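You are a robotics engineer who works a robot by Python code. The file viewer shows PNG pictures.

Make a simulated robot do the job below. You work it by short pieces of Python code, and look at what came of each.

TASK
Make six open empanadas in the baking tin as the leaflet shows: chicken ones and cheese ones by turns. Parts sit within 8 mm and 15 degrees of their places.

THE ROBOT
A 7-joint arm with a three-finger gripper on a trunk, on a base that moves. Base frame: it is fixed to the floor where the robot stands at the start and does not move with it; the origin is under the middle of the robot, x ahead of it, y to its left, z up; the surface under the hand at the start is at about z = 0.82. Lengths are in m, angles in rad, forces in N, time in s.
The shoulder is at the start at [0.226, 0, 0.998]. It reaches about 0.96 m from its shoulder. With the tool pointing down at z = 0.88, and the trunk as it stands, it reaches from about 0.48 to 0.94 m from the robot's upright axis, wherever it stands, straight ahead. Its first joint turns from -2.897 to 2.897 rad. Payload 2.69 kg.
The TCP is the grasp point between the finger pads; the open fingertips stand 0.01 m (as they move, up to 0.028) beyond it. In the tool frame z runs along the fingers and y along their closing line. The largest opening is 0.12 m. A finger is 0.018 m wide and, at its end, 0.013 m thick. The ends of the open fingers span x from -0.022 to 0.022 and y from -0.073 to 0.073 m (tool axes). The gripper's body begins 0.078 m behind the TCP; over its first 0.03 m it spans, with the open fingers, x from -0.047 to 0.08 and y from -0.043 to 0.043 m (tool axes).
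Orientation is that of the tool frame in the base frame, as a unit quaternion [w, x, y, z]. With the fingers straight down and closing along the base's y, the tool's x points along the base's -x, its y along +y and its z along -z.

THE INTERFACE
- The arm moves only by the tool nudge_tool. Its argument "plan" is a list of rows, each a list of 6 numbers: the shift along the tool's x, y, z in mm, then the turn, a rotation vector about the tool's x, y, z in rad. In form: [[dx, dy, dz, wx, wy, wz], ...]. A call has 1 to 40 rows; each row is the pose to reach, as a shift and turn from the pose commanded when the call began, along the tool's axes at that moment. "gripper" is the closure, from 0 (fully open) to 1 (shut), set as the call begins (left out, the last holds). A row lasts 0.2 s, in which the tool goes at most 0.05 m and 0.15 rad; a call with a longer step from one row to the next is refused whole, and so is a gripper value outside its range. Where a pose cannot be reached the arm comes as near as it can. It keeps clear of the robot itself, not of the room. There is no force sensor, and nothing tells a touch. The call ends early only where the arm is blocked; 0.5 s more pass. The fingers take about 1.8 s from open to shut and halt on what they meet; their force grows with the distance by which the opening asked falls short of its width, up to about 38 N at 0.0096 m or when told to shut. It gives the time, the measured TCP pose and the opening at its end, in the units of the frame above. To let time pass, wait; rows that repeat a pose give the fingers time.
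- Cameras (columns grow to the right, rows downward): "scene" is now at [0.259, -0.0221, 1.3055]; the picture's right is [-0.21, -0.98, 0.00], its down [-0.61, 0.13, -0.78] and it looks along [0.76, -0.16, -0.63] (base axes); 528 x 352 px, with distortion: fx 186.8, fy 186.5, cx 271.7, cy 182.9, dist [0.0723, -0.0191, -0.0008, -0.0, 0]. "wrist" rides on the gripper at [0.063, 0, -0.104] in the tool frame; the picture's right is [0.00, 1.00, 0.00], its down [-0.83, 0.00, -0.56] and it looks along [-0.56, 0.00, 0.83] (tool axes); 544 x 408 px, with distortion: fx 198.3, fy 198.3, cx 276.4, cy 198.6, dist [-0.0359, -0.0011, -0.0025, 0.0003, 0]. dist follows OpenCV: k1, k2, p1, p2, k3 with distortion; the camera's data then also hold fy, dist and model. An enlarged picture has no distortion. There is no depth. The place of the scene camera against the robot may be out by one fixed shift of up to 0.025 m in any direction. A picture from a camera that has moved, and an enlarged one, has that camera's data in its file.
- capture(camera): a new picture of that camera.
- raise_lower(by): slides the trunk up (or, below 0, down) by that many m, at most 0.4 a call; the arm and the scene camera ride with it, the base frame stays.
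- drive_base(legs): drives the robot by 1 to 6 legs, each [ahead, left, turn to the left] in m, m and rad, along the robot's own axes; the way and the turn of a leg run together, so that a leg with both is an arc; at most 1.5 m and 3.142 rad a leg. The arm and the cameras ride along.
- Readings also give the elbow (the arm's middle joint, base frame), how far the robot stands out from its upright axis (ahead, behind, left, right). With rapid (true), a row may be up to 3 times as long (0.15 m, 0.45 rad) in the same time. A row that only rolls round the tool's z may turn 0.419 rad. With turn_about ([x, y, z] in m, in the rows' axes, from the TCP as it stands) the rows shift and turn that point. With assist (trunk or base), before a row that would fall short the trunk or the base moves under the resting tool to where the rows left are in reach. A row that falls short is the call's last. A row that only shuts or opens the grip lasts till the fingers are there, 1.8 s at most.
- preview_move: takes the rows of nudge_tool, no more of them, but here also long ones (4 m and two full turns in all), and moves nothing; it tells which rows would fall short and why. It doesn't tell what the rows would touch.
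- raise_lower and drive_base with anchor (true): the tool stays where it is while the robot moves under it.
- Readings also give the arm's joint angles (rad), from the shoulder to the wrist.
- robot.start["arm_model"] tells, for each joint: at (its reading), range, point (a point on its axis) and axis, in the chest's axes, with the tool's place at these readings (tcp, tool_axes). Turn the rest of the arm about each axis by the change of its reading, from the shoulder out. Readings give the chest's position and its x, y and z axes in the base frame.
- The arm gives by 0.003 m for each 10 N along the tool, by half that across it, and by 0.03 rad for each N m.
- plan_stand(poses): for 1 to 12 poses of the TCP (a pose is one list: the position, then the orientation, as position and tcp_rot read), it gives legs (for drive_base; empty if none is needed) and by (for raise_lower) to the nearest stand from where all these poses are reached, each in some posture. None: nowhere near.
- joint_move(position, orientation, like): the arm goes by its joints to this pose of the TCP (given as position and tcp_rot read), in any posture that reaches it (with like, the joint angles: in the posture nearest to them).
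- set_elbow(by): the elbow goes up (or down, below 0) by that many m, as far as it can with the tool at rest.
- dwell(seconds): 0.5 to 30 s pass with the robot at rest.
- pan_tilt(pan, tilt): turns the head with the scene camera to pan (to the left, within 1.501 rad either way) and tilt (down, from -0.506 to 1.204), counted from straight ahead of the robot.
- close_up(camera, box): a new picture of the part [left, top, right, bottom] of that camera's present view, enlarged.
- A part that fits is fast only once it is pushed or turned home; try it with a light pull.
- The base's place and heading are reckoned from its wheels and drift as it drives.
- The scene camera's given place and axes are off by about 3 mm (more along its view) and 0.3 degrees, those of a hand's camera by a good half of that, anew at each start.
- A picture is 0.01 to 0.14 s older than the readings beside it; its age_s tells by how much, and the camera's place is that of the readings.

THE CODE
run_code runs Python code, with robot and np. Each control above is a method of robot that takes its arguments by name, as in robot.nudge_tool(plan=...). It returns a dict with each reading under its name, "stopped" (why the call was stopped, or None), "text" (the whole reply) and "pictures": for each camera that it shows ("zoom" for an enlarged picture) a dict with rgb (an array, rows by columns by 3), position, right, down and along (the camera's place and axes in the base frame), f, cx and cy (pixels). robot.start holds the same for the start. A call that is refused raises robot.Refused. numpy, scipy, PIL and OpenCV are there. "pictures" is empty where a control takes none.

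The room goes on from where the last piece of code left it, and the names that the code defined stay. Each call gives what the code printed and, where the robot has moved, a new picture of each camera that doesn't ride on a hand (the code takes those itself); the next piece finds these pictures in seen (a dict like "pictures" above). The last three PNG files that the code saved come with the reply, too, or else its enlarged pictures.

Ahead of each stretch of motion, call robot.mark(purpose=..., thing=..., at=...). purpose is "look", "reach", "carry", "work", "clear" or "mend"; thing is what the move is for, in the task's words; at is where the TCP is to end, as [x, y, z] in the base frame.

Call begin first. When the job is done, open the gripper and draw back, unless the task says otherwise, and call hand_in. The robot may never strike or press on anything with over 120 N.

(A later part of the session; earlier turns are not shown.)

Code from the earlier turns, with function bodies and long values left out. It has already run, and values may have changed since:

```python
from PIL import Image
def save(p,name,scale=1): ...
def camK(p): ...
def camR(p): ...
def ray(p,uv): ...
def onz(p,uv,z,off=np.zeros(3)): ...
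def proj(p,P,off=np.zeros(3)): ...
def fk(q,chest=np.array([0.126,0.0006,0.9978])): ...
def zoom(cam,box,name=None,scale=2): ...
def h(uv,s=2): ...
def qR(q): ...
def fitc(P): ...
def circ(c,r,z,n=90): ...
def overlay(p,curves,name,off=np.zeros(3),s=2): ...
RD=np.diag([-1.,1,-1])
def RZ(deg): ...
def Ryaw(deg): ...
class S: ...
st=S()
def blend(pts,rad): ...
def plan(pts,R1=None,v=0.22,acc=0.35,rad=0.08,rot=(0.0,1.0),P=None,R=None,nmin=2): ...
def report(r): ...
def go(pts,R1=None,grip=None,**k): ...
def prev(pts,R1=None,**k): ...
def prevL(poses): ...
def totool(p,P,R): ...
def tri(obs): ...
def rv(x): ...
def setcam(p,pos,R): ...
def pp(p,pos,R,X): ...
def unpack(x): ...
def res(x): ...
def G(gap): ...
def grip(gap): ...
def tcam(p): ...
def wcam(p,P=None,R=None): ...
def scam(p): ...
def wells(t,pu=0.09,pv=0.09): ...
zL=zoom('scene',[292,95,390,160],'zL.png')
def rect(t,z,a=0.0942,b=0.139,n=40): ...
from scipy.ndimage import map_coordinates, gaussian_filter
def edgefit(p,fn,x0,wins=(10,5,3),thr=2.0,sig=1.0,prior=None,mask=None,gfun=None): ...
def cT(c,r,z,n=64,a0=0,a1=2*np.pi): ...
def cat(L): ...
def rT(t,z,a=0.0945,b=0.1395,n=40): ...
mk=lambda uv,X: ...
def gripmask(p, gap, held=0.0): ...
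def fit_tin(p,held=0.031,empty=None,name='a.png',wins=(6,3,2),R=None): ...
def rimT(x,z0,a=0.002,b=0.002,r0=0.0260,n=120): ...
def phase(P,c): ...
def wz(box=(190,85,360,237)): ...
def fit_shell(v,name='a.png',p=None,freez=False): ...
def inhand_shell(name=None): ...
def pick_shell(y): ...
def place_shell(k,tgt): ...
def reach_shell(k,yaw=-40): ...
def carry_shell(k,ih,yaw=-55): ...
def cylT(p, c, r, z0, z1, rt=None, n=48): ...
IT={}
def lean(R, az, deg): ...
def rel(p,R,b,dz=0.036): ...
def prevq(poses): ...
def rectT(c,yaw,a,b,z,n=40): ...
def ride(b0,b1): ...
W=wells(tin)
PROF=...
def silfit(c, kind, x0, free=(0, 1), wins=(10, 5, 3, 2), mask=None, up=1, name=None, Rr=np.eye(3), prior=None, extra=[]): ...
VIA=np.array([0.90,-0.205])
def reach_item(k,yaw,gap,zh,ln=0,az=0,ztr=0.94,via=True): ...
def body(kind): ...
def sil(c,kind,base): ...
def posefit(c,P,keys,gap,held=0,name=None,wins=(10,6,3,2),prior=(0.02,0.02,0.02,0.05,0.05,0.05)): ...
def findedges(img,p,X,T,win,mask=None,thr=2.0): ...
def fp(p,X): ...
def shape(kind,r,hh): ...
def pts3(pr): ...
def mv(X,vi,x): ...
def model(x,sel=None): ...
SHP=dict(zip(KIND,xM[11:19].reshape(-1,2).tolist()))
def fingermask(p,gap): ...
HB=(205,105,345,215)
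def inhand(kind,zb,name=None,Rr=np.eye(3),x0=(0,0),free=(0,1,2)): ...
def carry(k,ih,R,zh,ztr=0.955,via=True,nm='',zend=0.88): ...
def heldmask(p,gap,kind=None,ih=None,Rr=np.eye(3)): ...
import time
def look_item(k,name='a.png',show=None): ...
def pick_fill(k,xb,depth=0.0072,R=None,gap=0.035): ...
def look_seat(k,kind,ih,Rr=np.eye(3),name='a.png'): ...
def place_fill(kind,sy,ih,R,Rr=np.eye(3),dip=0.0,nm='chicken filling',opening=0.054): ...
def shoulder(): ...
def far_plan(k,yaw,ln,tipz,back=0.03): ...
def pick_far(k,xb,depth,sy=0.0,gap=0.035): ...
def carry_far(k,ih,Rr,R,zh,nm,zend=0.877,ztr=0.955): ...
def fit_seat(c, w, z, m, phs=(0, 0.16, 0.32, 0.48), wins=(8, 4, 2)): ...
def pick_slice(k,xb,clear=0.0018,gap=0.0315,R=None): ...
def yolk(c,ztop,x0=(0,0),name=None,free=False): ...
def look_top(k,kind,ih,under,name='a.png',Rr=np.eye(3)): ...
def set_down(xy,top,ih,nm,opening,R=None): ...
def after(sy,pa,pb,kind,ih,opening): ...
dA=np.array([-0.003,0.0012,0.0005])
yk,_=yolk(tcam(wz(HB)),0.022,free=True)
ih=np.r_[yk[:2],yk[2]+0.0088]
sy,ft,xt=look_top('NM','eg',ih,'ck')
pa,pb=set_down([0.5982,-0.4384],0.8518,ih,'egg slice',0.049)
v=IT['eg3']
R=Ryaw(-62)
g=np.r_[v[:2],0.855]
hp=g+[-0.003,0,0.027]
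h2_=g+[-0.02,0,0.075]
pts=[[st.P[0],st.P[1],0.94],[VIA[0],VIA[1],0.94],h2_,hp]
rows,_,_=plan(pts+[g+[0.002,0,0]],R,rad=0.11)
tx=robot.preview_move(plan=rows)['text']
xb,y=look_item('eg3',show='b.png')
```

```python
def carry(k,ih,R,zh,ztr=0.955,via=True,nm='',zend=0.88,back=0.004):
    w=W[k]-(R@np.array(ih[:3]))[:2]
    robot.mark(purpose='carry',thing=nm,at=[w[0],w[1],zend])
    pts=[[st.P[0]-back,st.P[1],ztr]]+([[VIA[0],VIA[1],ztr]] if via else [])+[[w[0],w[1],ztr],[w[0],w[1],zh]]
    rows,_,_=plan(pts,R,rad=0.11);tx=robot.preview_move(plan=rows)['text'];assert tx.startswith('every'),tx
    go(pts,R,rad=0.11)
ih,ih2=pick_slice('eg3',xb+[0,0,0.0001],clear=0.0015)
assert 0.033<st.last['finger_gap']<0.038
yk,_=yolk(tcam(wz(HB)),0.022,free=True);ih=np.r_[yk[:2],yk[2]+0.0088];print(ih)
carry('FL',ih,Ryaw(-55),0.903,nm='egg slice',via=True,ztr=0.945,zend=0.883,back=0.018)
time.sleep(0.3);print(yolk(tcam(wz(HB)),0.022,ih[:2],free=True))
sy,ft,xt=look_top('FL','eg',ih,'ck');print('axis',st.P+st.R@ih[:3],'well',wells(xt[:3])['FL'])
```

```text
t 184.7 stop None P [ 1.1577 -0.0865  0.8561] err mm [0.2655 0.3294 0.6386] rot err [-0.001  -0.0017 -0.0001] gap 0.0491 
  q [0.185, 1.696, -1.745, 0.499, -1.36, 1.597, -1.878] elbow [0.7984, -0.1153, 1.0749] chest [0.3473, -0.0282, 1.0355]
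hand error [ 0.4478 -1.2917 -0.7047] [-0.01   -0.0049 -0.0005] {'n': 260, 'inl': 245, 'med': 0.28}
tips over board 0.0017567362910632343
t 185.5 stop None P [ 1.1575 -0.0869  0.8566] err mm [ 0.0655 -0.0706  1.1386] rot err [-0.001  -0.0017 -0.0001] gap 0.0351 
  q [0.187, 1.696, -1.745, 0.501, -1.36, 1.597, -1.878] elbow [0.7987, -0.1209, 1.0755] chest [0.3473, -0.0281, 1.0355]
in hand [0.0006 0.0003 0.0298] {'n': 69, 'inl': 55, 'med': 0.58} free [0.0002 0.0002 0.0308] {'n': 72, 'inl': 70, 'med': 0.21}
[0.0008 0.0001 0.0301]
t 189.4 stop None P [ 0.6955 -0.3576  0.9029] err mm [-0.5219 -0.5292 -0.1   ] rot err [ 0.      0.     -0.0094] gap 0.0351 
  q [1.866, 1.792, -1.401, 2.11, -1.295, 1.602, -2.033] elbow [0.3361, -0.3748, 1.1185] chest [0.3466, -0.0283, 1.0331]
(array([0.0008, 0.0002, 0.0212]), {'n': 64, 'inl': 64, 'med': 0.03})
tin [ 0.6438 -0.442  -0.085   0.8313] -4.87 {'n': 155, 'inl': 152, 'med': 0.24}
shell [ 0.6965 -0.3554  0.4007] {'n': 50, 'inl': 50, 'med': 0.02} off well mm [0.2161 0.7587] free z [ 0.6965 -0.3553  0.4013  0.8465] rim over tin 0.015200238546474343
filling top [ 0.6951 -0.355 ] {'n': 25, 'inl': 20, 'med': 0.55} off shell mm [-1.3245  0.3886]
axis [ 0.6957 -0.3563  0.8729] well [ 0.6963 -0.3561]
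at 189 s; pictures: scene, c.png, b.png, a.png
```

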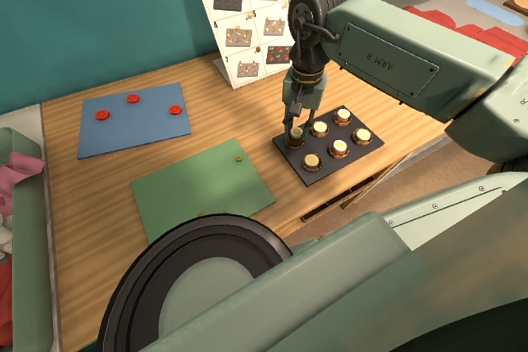

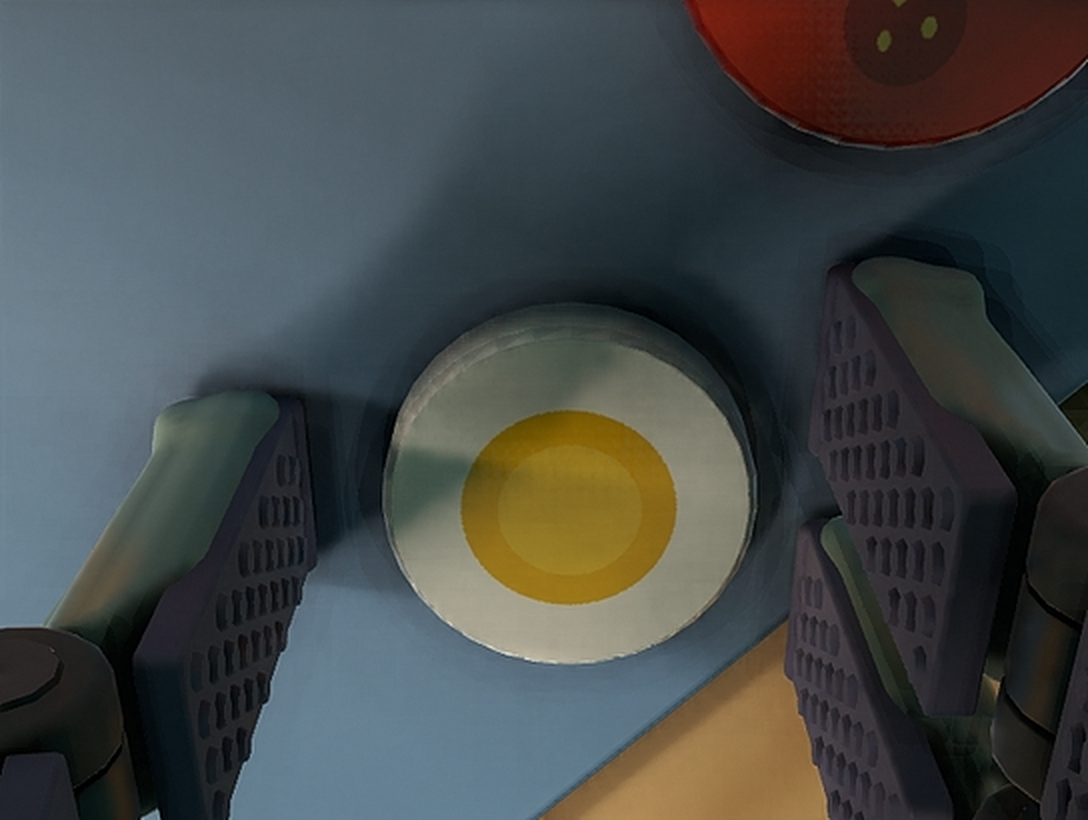

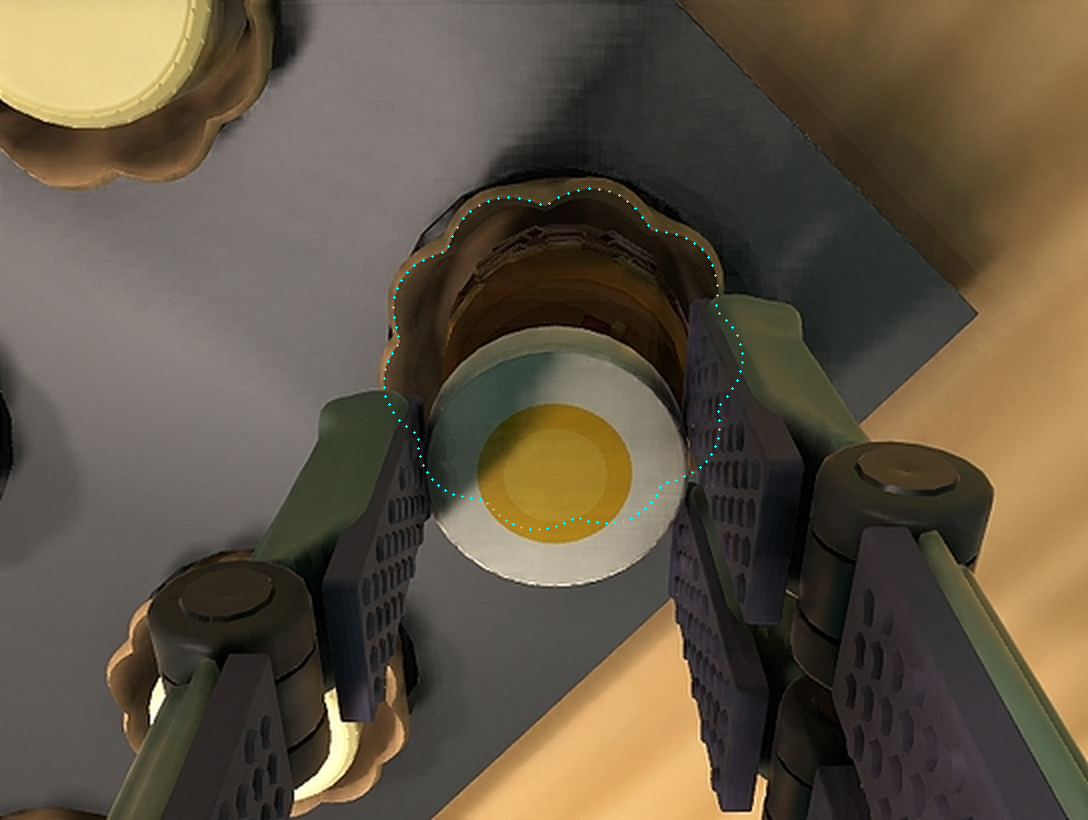

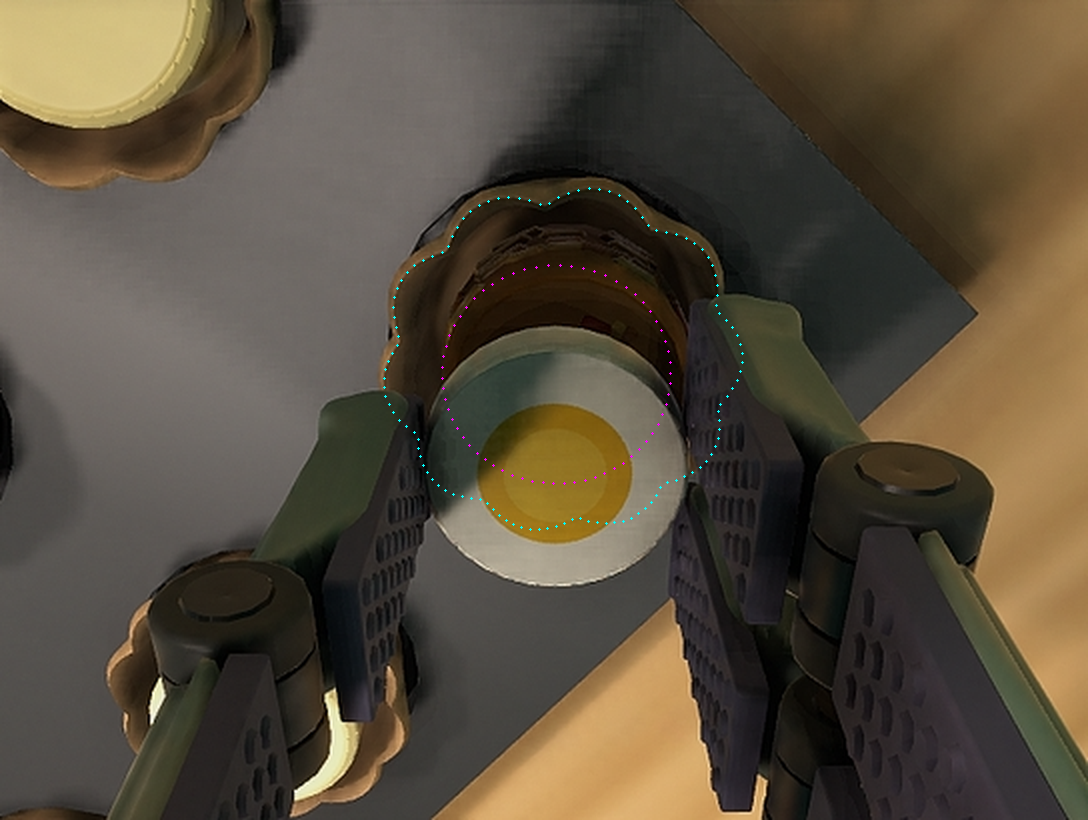

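```python
pa,pb=set_down([0.6964,-0.3558],0.8513,ih,'egg slice',0.052)
after(sy,pa,pb,'eg',ih,0.052)
def reach_far(k,yaw,nm,via=True):
    v=IT[k];R=Ryaw(yaw)
    g=np.r_[v[:2],0.855];hp=g+[-0.002,0,0.027];h2_=g+[-0.02,0,0.075]
    pts=[[st.P[0],st.P[1],0.945]]+([[VIA[0],VIA[1],0.945]] if via else [])+[h2_,hp]
    rows,_,_=plan(pts+[g+[0.002,0,0]],R,rad=0.11);tx=robot.preview_move(plan=rows)['text'];assert tx.startswith('every'),tx
    robot.mark(purpose='reach',thing=nm,at=list(g))
    go(pts,R,rad=0.11)
reach_far('to2',-50,'tomato slice',via=False)
xb,y=look_item('to2',show='b.png')
```

```text
t 190.6 stop None P [ 0.6973 -0.3548  0.8825] err mm [0.5499 1.7219 1.1378] rot err [-0.0018  0.0009 -0.0094] gap 0.0351 
  q [1.861, 1.768, -1.443, 2.129, -1.337, 1.573, -2.018] elbow [0.3378, -0.377, 1.1099] chest [0.3465, -0.0282, 1.0332]
t 191.4 stop None P [ 0.6975 -0.3558  0.8804] err mm [ 0.7499  0.7219 -0.9622] rot err [-0.0009  0.0027 -0.0005] gap 0.0517 
  q [1.861, 1.766, -1.445, 2.129, -1.339, 1.573, -2.026] elbow [0.3362, -0.378, 1.1065] chest [0.3467, -0.0283, 1.0331]
moved on release (tool mm) [ 0.0969  0.0015 -1.3278] off shell mm [0.4789 1.338 ] top over rim 0.014814314635182124 {'n': 98, 'inl': 91, 'med': 0.21}
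t 195.5 stop None P [ 1.1559 -0.0286  0.8818] err mm [ 0.4498 -0.1431 -0.2   ] rot err [ 0.0027  0.001  -0.0072] gap 0.0517 
  q [0.112, 1.728, -1.717, 0.51, -1.365, 1.639, -1.995] elbow [0.8028, -0.0901, 1.0866] chest [0.3461, -0.0284, 1.0339]
hand error [ 0.5824 -1.0851 -1.8742] [-0.0041  0.0004 -0.0044] {'n': 307, 'inl': 293, 'med': 0.23}
to2 true frame [ 1.1579 -0.0285  0.825 ] {'n': 98, 'inl': 70, 'med': 0.24} free z [ 1.1575 -0.0278  0.8263] {'n': 98, 'inl': 88, 'med': 0.27}
in my frame [ 1.1573 -0.0271  0.8269]
at 195 s; pictures: scene, d.png, b.png, a.png
```

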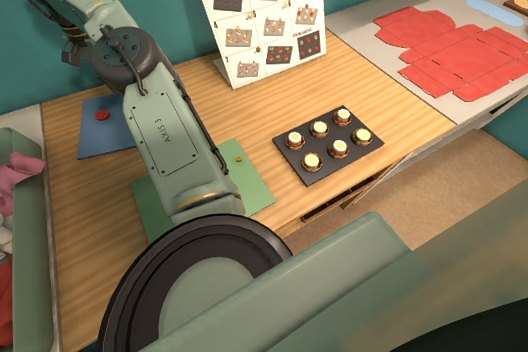

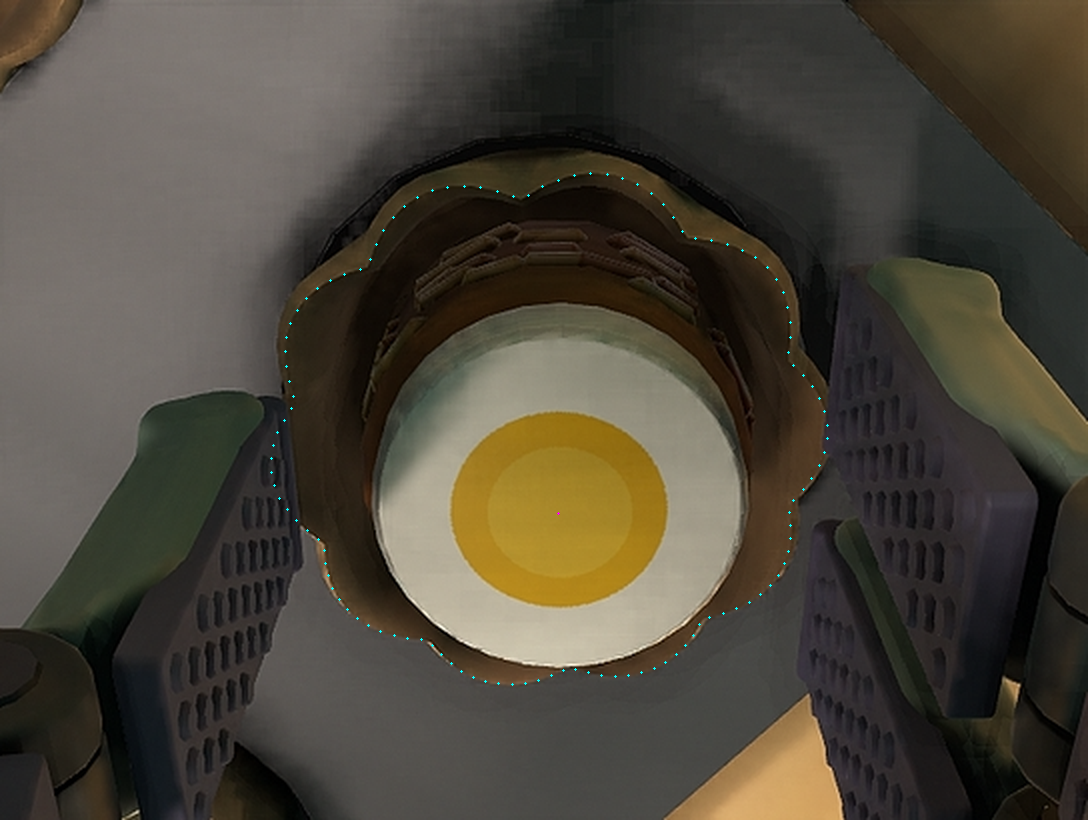

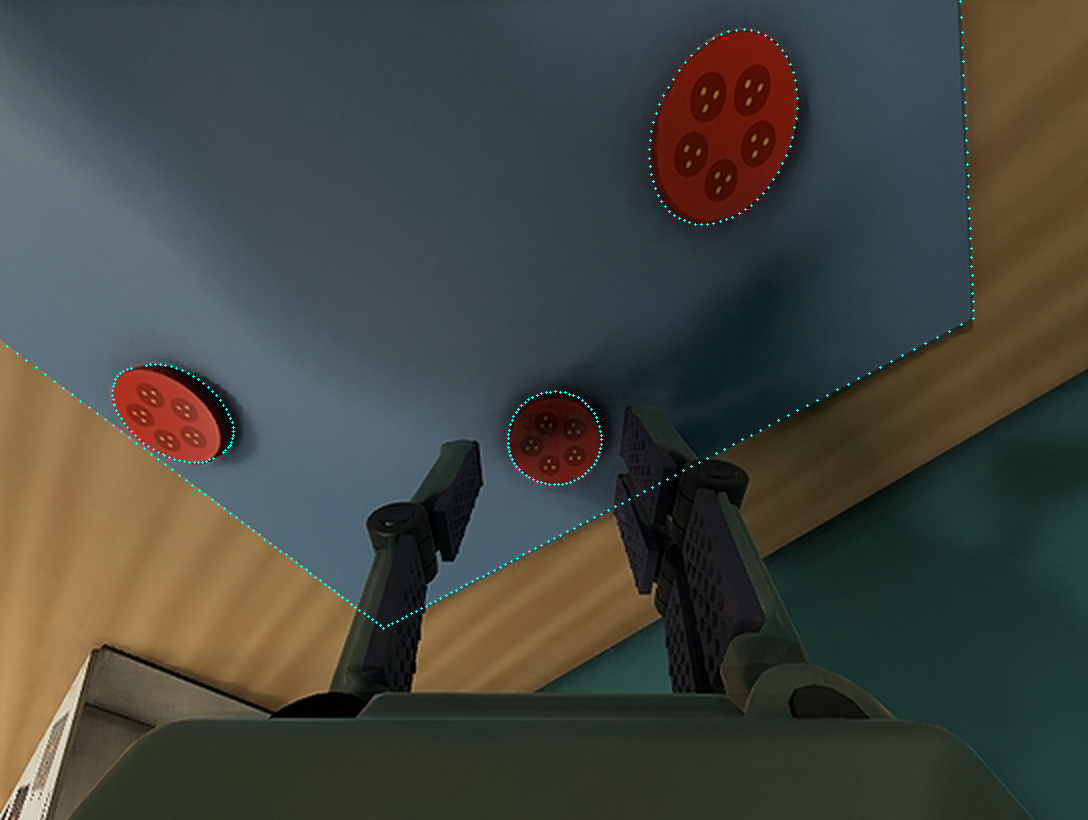

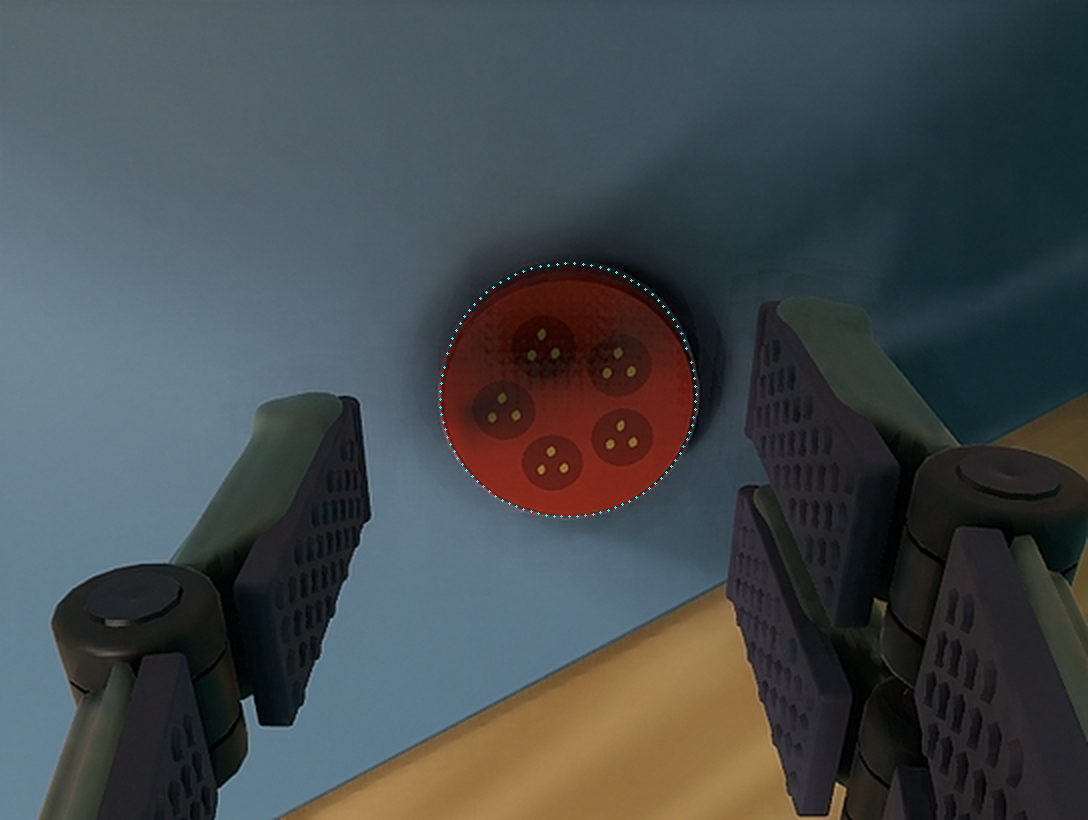

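```python
zz=zoom('scene',[258,14,346,73]);save(zz,'a.png',2)
Image.fromarray(zL['rgb'][195:292,340:462]).resize((976,776),Image.BICUBIC).save('b.png')
```

```text
at 195 s; pictures: a.png, b.png
```

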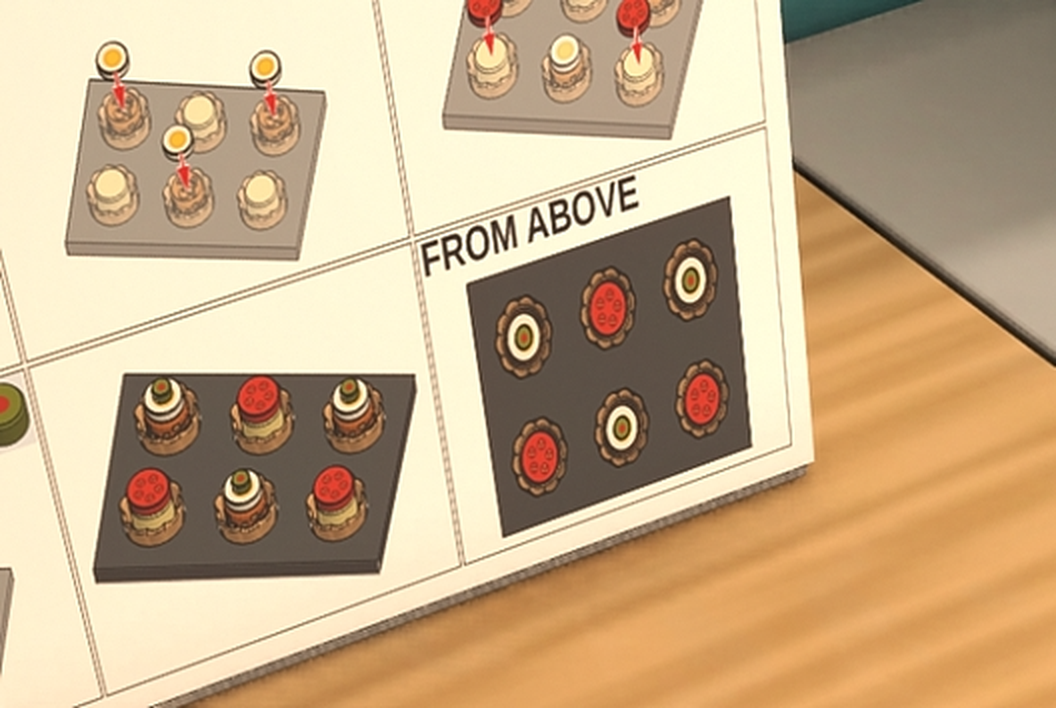

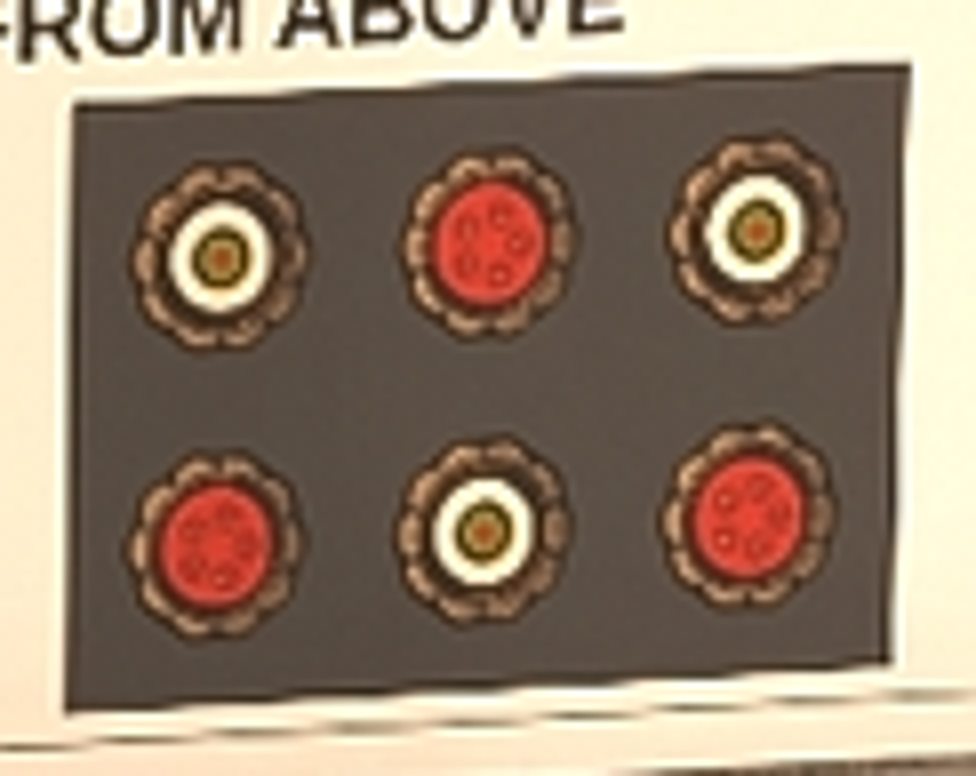

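```python
def tomato_phase(t,ih):
    a=np.linspace(0,2*np.pi,180,endpoint=False);s=0
    for r in (0.008,0.009,0.012,0.013):
        X=np.c_[ih[0]+r*np.cos(a),ih[1]+r*np.sin(a),np.full(180,ih[2]-0.0082)];uv=proj(t,X)
        v=np.log(map_coordinates(t['rgb'][...,0].astype(float),[uv[:,1],uv[:,0]],order=1)+5);s=s+(-(v-v.mean())*np.exp(5j*a)).sum()
    ph=np.angle(s)/5;return np.array([np.cos(ph),np.sin(ph),0])
def tomato_yaw(ih,lo=-98):
    t=tcam(wz(HB));d=tomato_phase(t,ih);w=RD@d;az0=np.degrees(np.arctan2(w[1],w[0]))
    yaw=lo+(-95.2-az0-lo)%72;print('chamber in tool',d,'place yaw',yaw);return yaw
ih,ih2=pick_slice('to2',xb+[0,0.0002,0.0002],clear=0.0015,gap=0.035)
assert 0.037<st.last['finger_gap']<0.042
yaw=tomato_yaw(ih)
carry('FM',ih,Ryaw(yaw),0.903,nm='tomato slice',via=True,ztr=0.945,zend=0.883,back=0.018)
time.sleep(0.3);inhand('to',ih[2],x0=ih[:2])
sy,ft,xt=look_top('FM','to',ih,'ch');print('axis',st.P+st.R@ih[:3],'well',wells(xt[:3])['FM'])
```

```text
t 196.7 stop None P [ 1.1582 -0.0273  0.8563] err mm [ 0.9101 -0.3715 -0.2799] rot err [ 0.      0.     -0.0072] gap 0.0517 
  q [0.115, 1.695, -1.724, 0.525, -1.375, 1.602, -1.988] elbow [0.8038, -0.0898, 1.0741] chest [0.3461, -0.0283, 1.0339]
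hand error [ 0.4568 -0.9672 -1.4603] [-0.004  -0.0016 -0.0039] {'n': 279, 'inl': 269, 'med': 0.26}
tips over board 0.002119608528152319
t 197.5 stop None P [ 1.1582 -0.0275  0.8564] err mm [ 0.9101 -0.5715 -0.1799] rot err [ 0.      0.     -0.0072] gap 0.0393 
  q [0.115, 1.695, -1.724, 0.525, -1.375, 1.602, -1.988] elbow [0.8038, -0.0898, 1.0741] chest [0.3461, -0.0283, 1.0339]
in hand [0.0002 0.0003 0.0301] {'n': 71, 'inl': 43, 'med': 0.74} free [ 0.0009 -0.      0.0288] {'n': 68, 'inl': 66, 'med': 0.21}
chamber in tool [ 0.9057 -0.4238  0.    ] place yaw -84.27783857095335
t 201.9 stop None P [ 0.6862 -0.4441  0.9018] err mm [-1.0168  2.083  -1.2   ] rot err [-0.003   0.0027 -0.0036] gap 0.0393 
  q [1.871, 1.784, -1.454, 1.881, -1.335, 1.618, -1.766] elbow [0.3306, -0.3732, 1.1162] chest [0.3475, -0.027, 1.0334]
in hand [ 0.0004 -0.      0.0301] {'n': 73, 'inl': 50, 'med': 0.59} free [ 0.0008 -0.0001  0.0288] {'n': 74, 'inl': 62, 'med': 0.27}
tin [ 0.6439 -0.4418 -0.0889  0.8325] -5.1 {'n': 105, 'inl': 99, 'med': 0.27}
shell [ 0.6875 -0.4474  0.0224] {'n': 36, 'inl': 33, 'med': 0.16} off well mm [-1.2019 -1.6173] free z [ 0.6876 -0.4474  0.0277  0.847 ] rim over tin 0.014523262875666076
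filling top [ 0.6868 -0.446 ] {'n': 19, 'inl': 17, 'med': 0.32} off shell mm [-0.6552  1.3754]
axis [ 0.6875 -0.446   0.8729] well [ 0.6887 -0.4458]
at 202 s; pictures: scene, c.png, b.png, a.png
```

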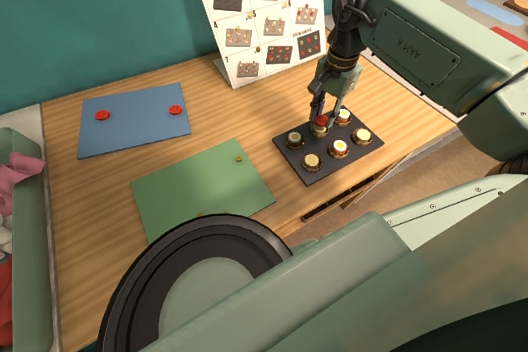

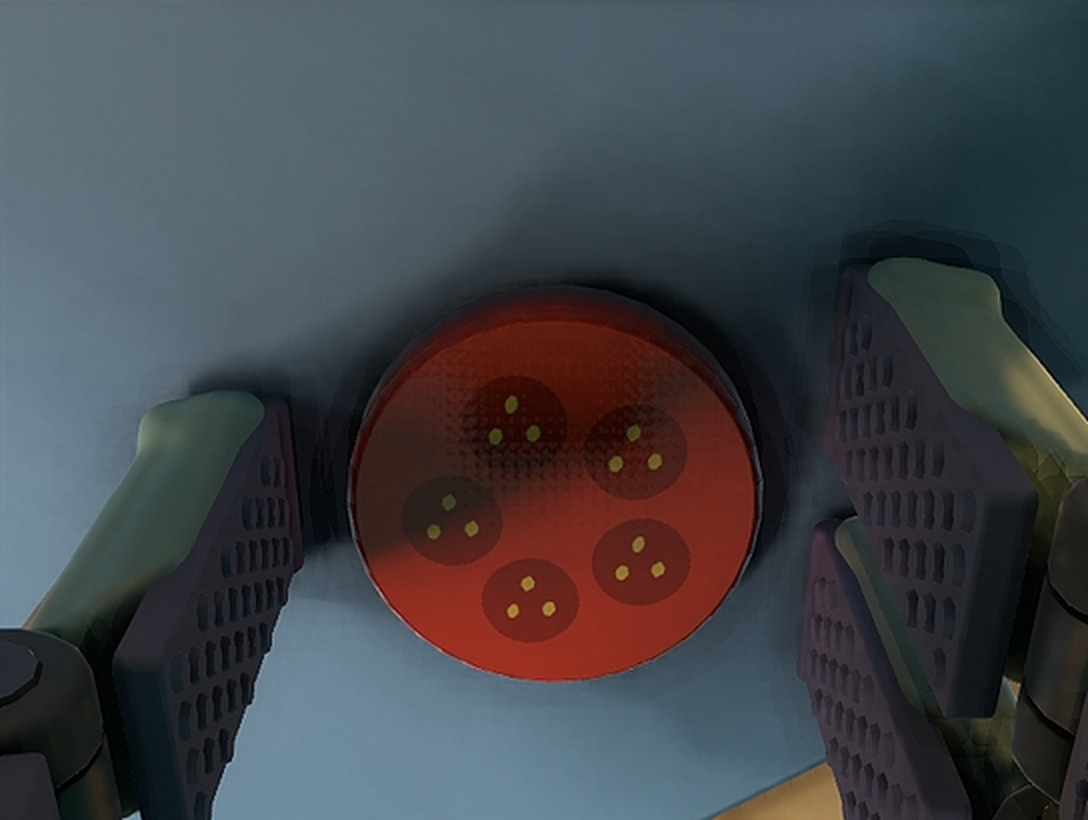

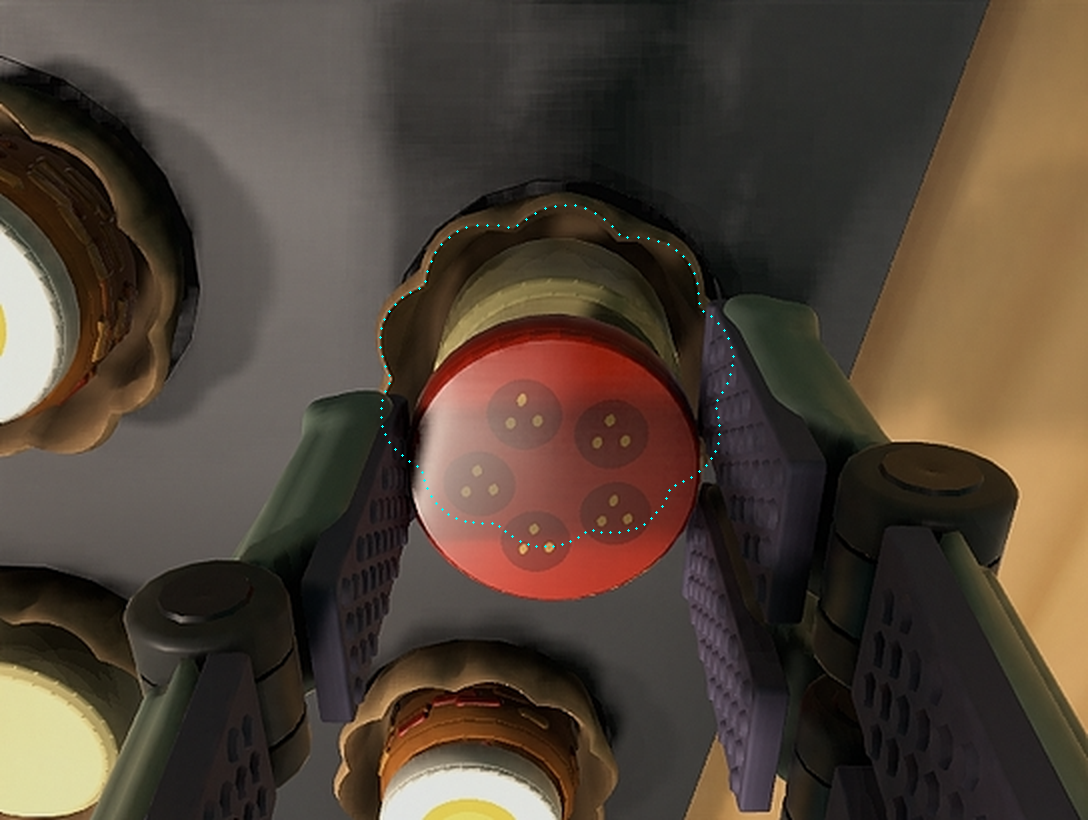

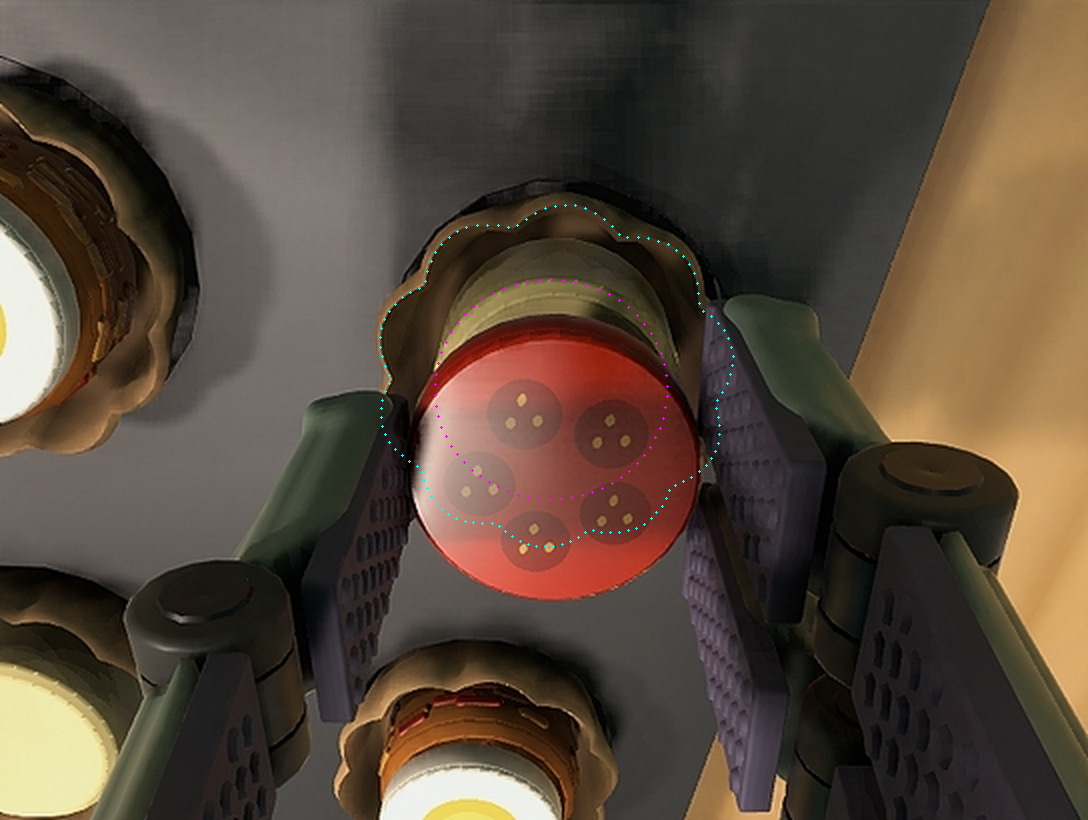

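```python
SHP['to']=[0.0198,0.0082];PROF['to']=shape('to',*SHP['to'])
ih,_=inhand('to',0.0298,x0=ih[:2])
pa,pb=set_down([0.6877,-0.4468],0.8522,ih,'tomato slice',0.052)
after(sy,pa,pb,'to',ih,0.052)
reach_far('to1',-55,'tomato slice',via=False)
xb,y=look_item('to1',show='b.png')
```

```text
in hand [ 0.0003 -0.0001  0.0298] {'n': 70, 'inl': 62, 'med': 0.21} free [ 0.0003 -0.0001  0.0298] {'n': 69, 'inl': 61, 'med': 0.21}
t 203.2 stop None P [ 0.6873 -0.4462  0.8825] err mm [-0.5045  0.8722  0.5   ] rot err [-0.0043  0.0012 -0.0036] gap 0.0393 
  q [1.869, 1.758, -1.489, 1.892, -1.37, 1.59, -1.761] elbow [0.3351, -0.3763, 1.1037] chest [0.3475, -0.0269, 1.0335]
t 204.0 stop None P [ 0.6876 -0.4464  0.8808] err mm [-0.2045  0.6722 -1.2   ] rot err [-0.0028 -0.0001 -0.0036] gap 0.0514 
  q [1.869, 1.756, -1.489, 1.892, -1.372, 1.59, -1.761] elbow [0.3344, -0.3771, 1.1035] chest [0.3476, -0.027, 1.0334]
moved on release (tool mm) [-0.9298  0.3591  0.0777] off shell mm [1.5246 0.0559] top over rim 0.013878307312594984 {'n': 68, 'inl': 47, 'med': 0.72}
t 208.8 stop None P [1.1332 0.072  0.883 ] err mm [ 1.1433 -1.2584  1.    ] rot err [-0.0018  0.0009 -0.0076] gap 0.0514 
  q [0.056, 1.749, -1.707, 0.693, -1.354, 1.625, -1.672] elbow [0.8015, -0.0721, 1.0931] chest [0.3474, -0.0276, 1.0334]
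hand error [ 1.1536 -2.8627 -0.3349] [-0.0018  0.0081 -0.0066] {'n': 292, 'inl': 281, 'med': 0.23}
to1 true frame [1.1342 0.0733 0.825 ] {'n': 98, 'inl': 89, 'med': 0.29} free z [1.1342 0.0733 0.8251] {'n': 98, 'inl': 87, 'med': 0.25}
in my frame [1.1335 0.0762 0.8254]
at 209 s; pictures: scene, d.png, b.png, a.png
```

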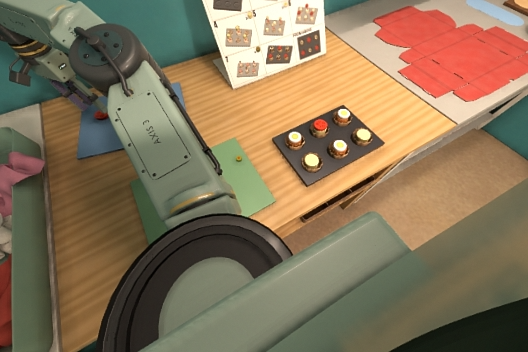

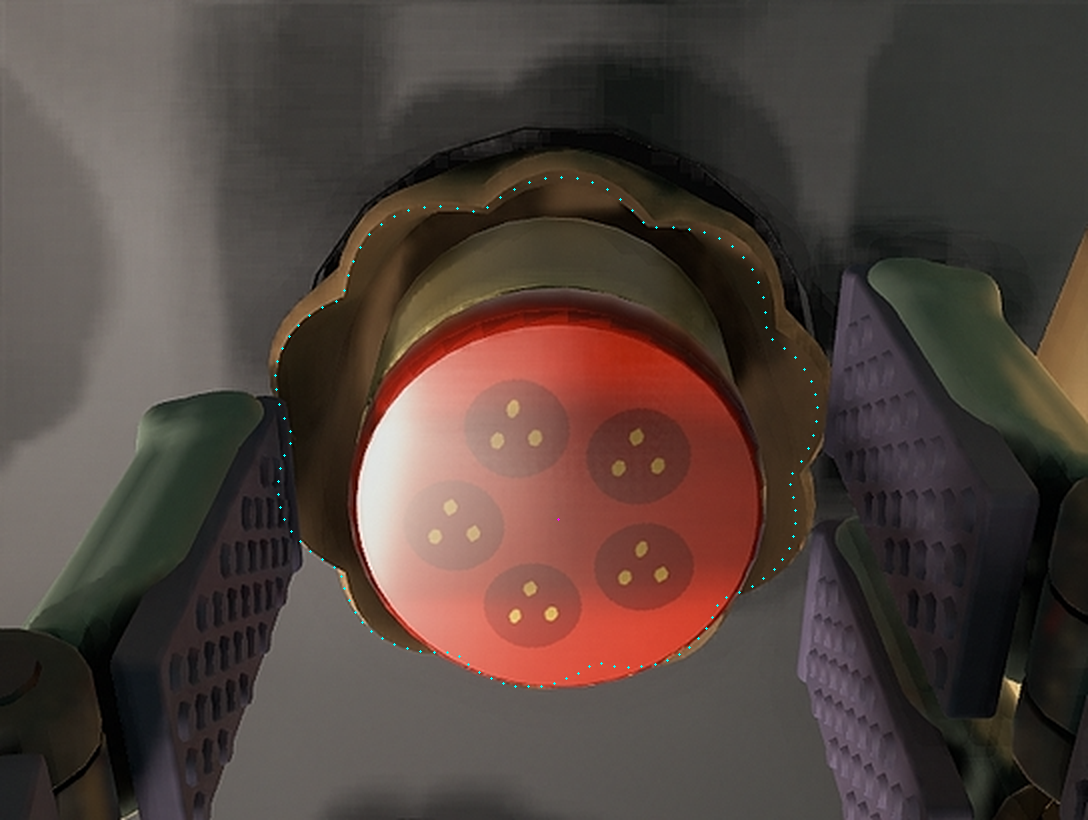

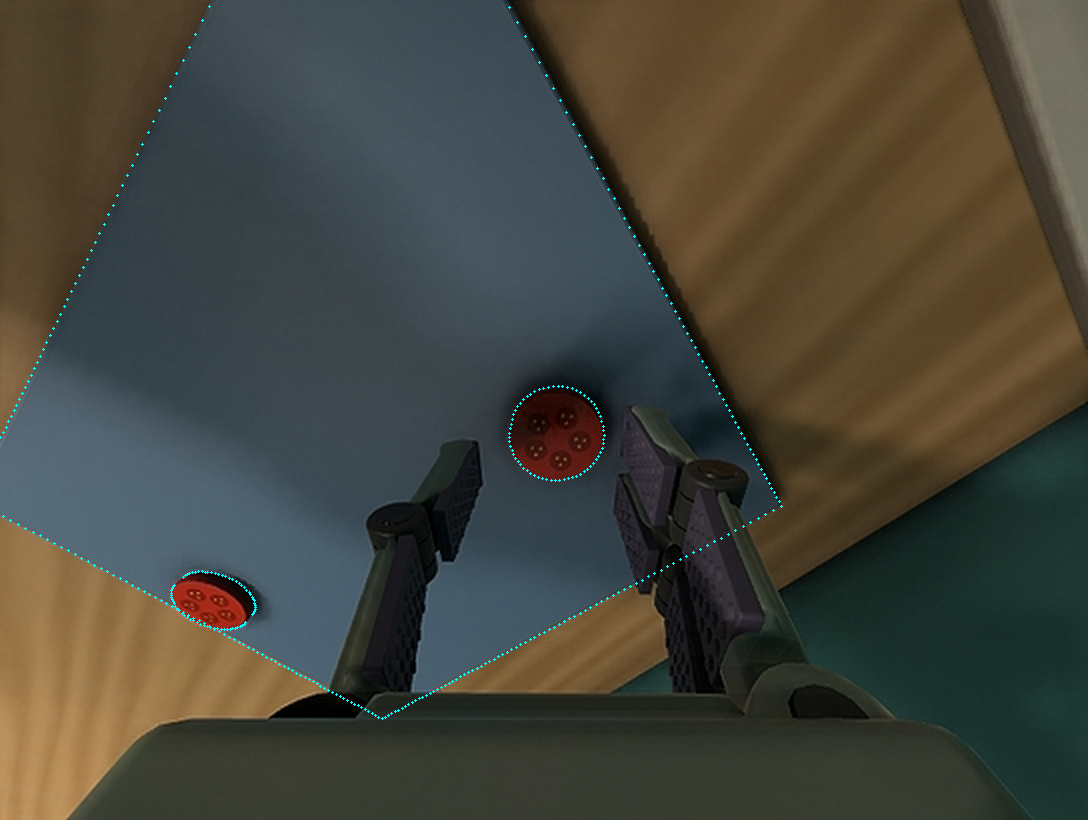

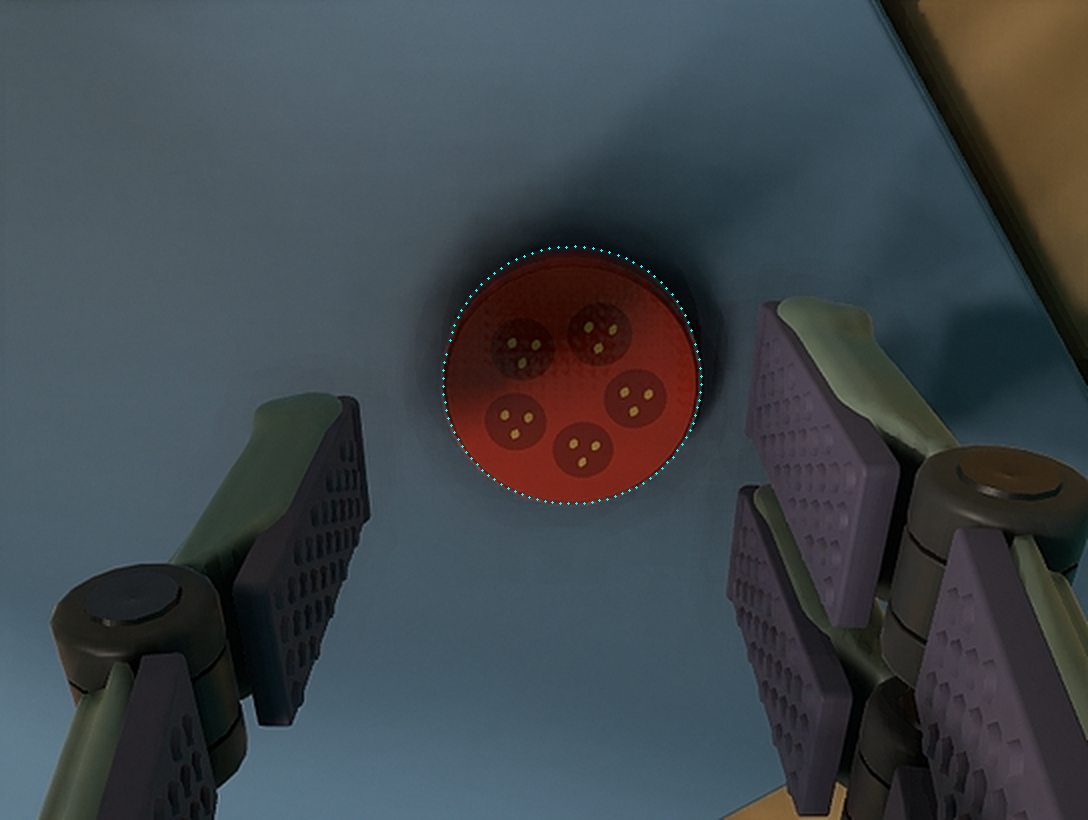

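```python
ih,ih2=pick_slice('to1',xb+[0,-0.0005,0.0003],clear=0.0015,gap=0.035)
assert 0.037<st.last['finger_gap']<0.042
ih=(ih+ih2)/2
yaw=tomato_yaw(ih,lo=-112)
carry('NR',ih,Ryaw(yaw),0.903,nm='tomato slice',via=False,ztr=0.945,zend=0.883,back=0.012)
time.sleep(0.3);inhand('to',ih[2],x0=ih[:2])
sy,ft,xt=look_top('NR','to',ih,'ch');print('axis',st.P+st.R@ih[:3],'well',wells(xt[:3])['NR'])
```

```text
t 210.0 stop None P [1.1349 0.0747 0.8569] err mm [ 1.3911 -1.0404  1.75  ] rot err [-0.0018  0.0009 -0.0076] gap 0.0514 
  q [0.052, 1.712, -1.719, 0.696, -1.368, 1.588, -1.665] elbow [0.8056, -0.0713, 1.0795] chest [0.3473, -0.0276, 1.0335]
hand error [ 1.3637 -2.2248 -0.1603] [-0.0011  0.0072 -0.0061] {'n': 236, 'inl': 218, 'med': 0.24}
tips over board 0.0019897264875287334
t 210.8 stop None P [1.135  0.075  0.8574] err mm [ 1.4911 -0.7404  2.25  ] rot err [-0.0027 -0.0009 -0.0076] gap 0.0392 
  q [0.054, 1.712, -1.717, 0.7, -1.368, 1.587, -1.665] elbow [0.8056, -0.0713, 1.0795] chest [0.3472, -0.0276, 1.0335]
in hand [-0.      0.0003  0.03  ] {'n': 72, 'inl': 72, 'med': 0.23} free [-0.      0.0003  0.0301] {'n': 72, 'inl': 72, 'med': 0.23}
chamber in tool [0.9095 0.4158 0.    ] place yaw -106.63065556190628
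t 216.0 stop None P [ 0.5887 -0.5244  0.9018] err mm [-0.7834  2.9642 -1.2   ] rot err [ 0.0044  0.0008 -0.0035] gap 0.0392 
  q [2.047, 1.737, -1.447, 1.749, -1.382, 1.663, -1.684] elbow [0.2698, -0.3542, 1.1] chest [0.3476, -0.0281, 1.0351]
in hand [-0.0001  0.      0.03  ] {'n': 71, 'inl': 53, 'med': 0.5} free [-0.0007 -0.0001  0.031 ] {'n': 71, 'inl': 64, 'med': 0.28}
tin [ 0.6429 -0.4439 -0.093   0.8323] -5.33 {'n': 68, 'inl': 68, 'med': 0.21}
shell [ 0.5889 -0.5301  0.2081] {'n': 29, 'inl': 29, 'med': 0.13} off well mm [-0.751  -0.7727] free z [ 0.5891 -0.5299  0.2059  0.8477] rim over tin 0.01533535631676719
filling top [ 0.589  -0.5305] {'n': 4, 'inl': 4, 'med': 0.07} off shell mm [ 0.0539 -0.4232]
axis [ 0.5897 -0.5275  0.873 ] well [ 0.5897 -0.5293]
at 216 s; pictures: scene, c.png, b.png, a.png
```

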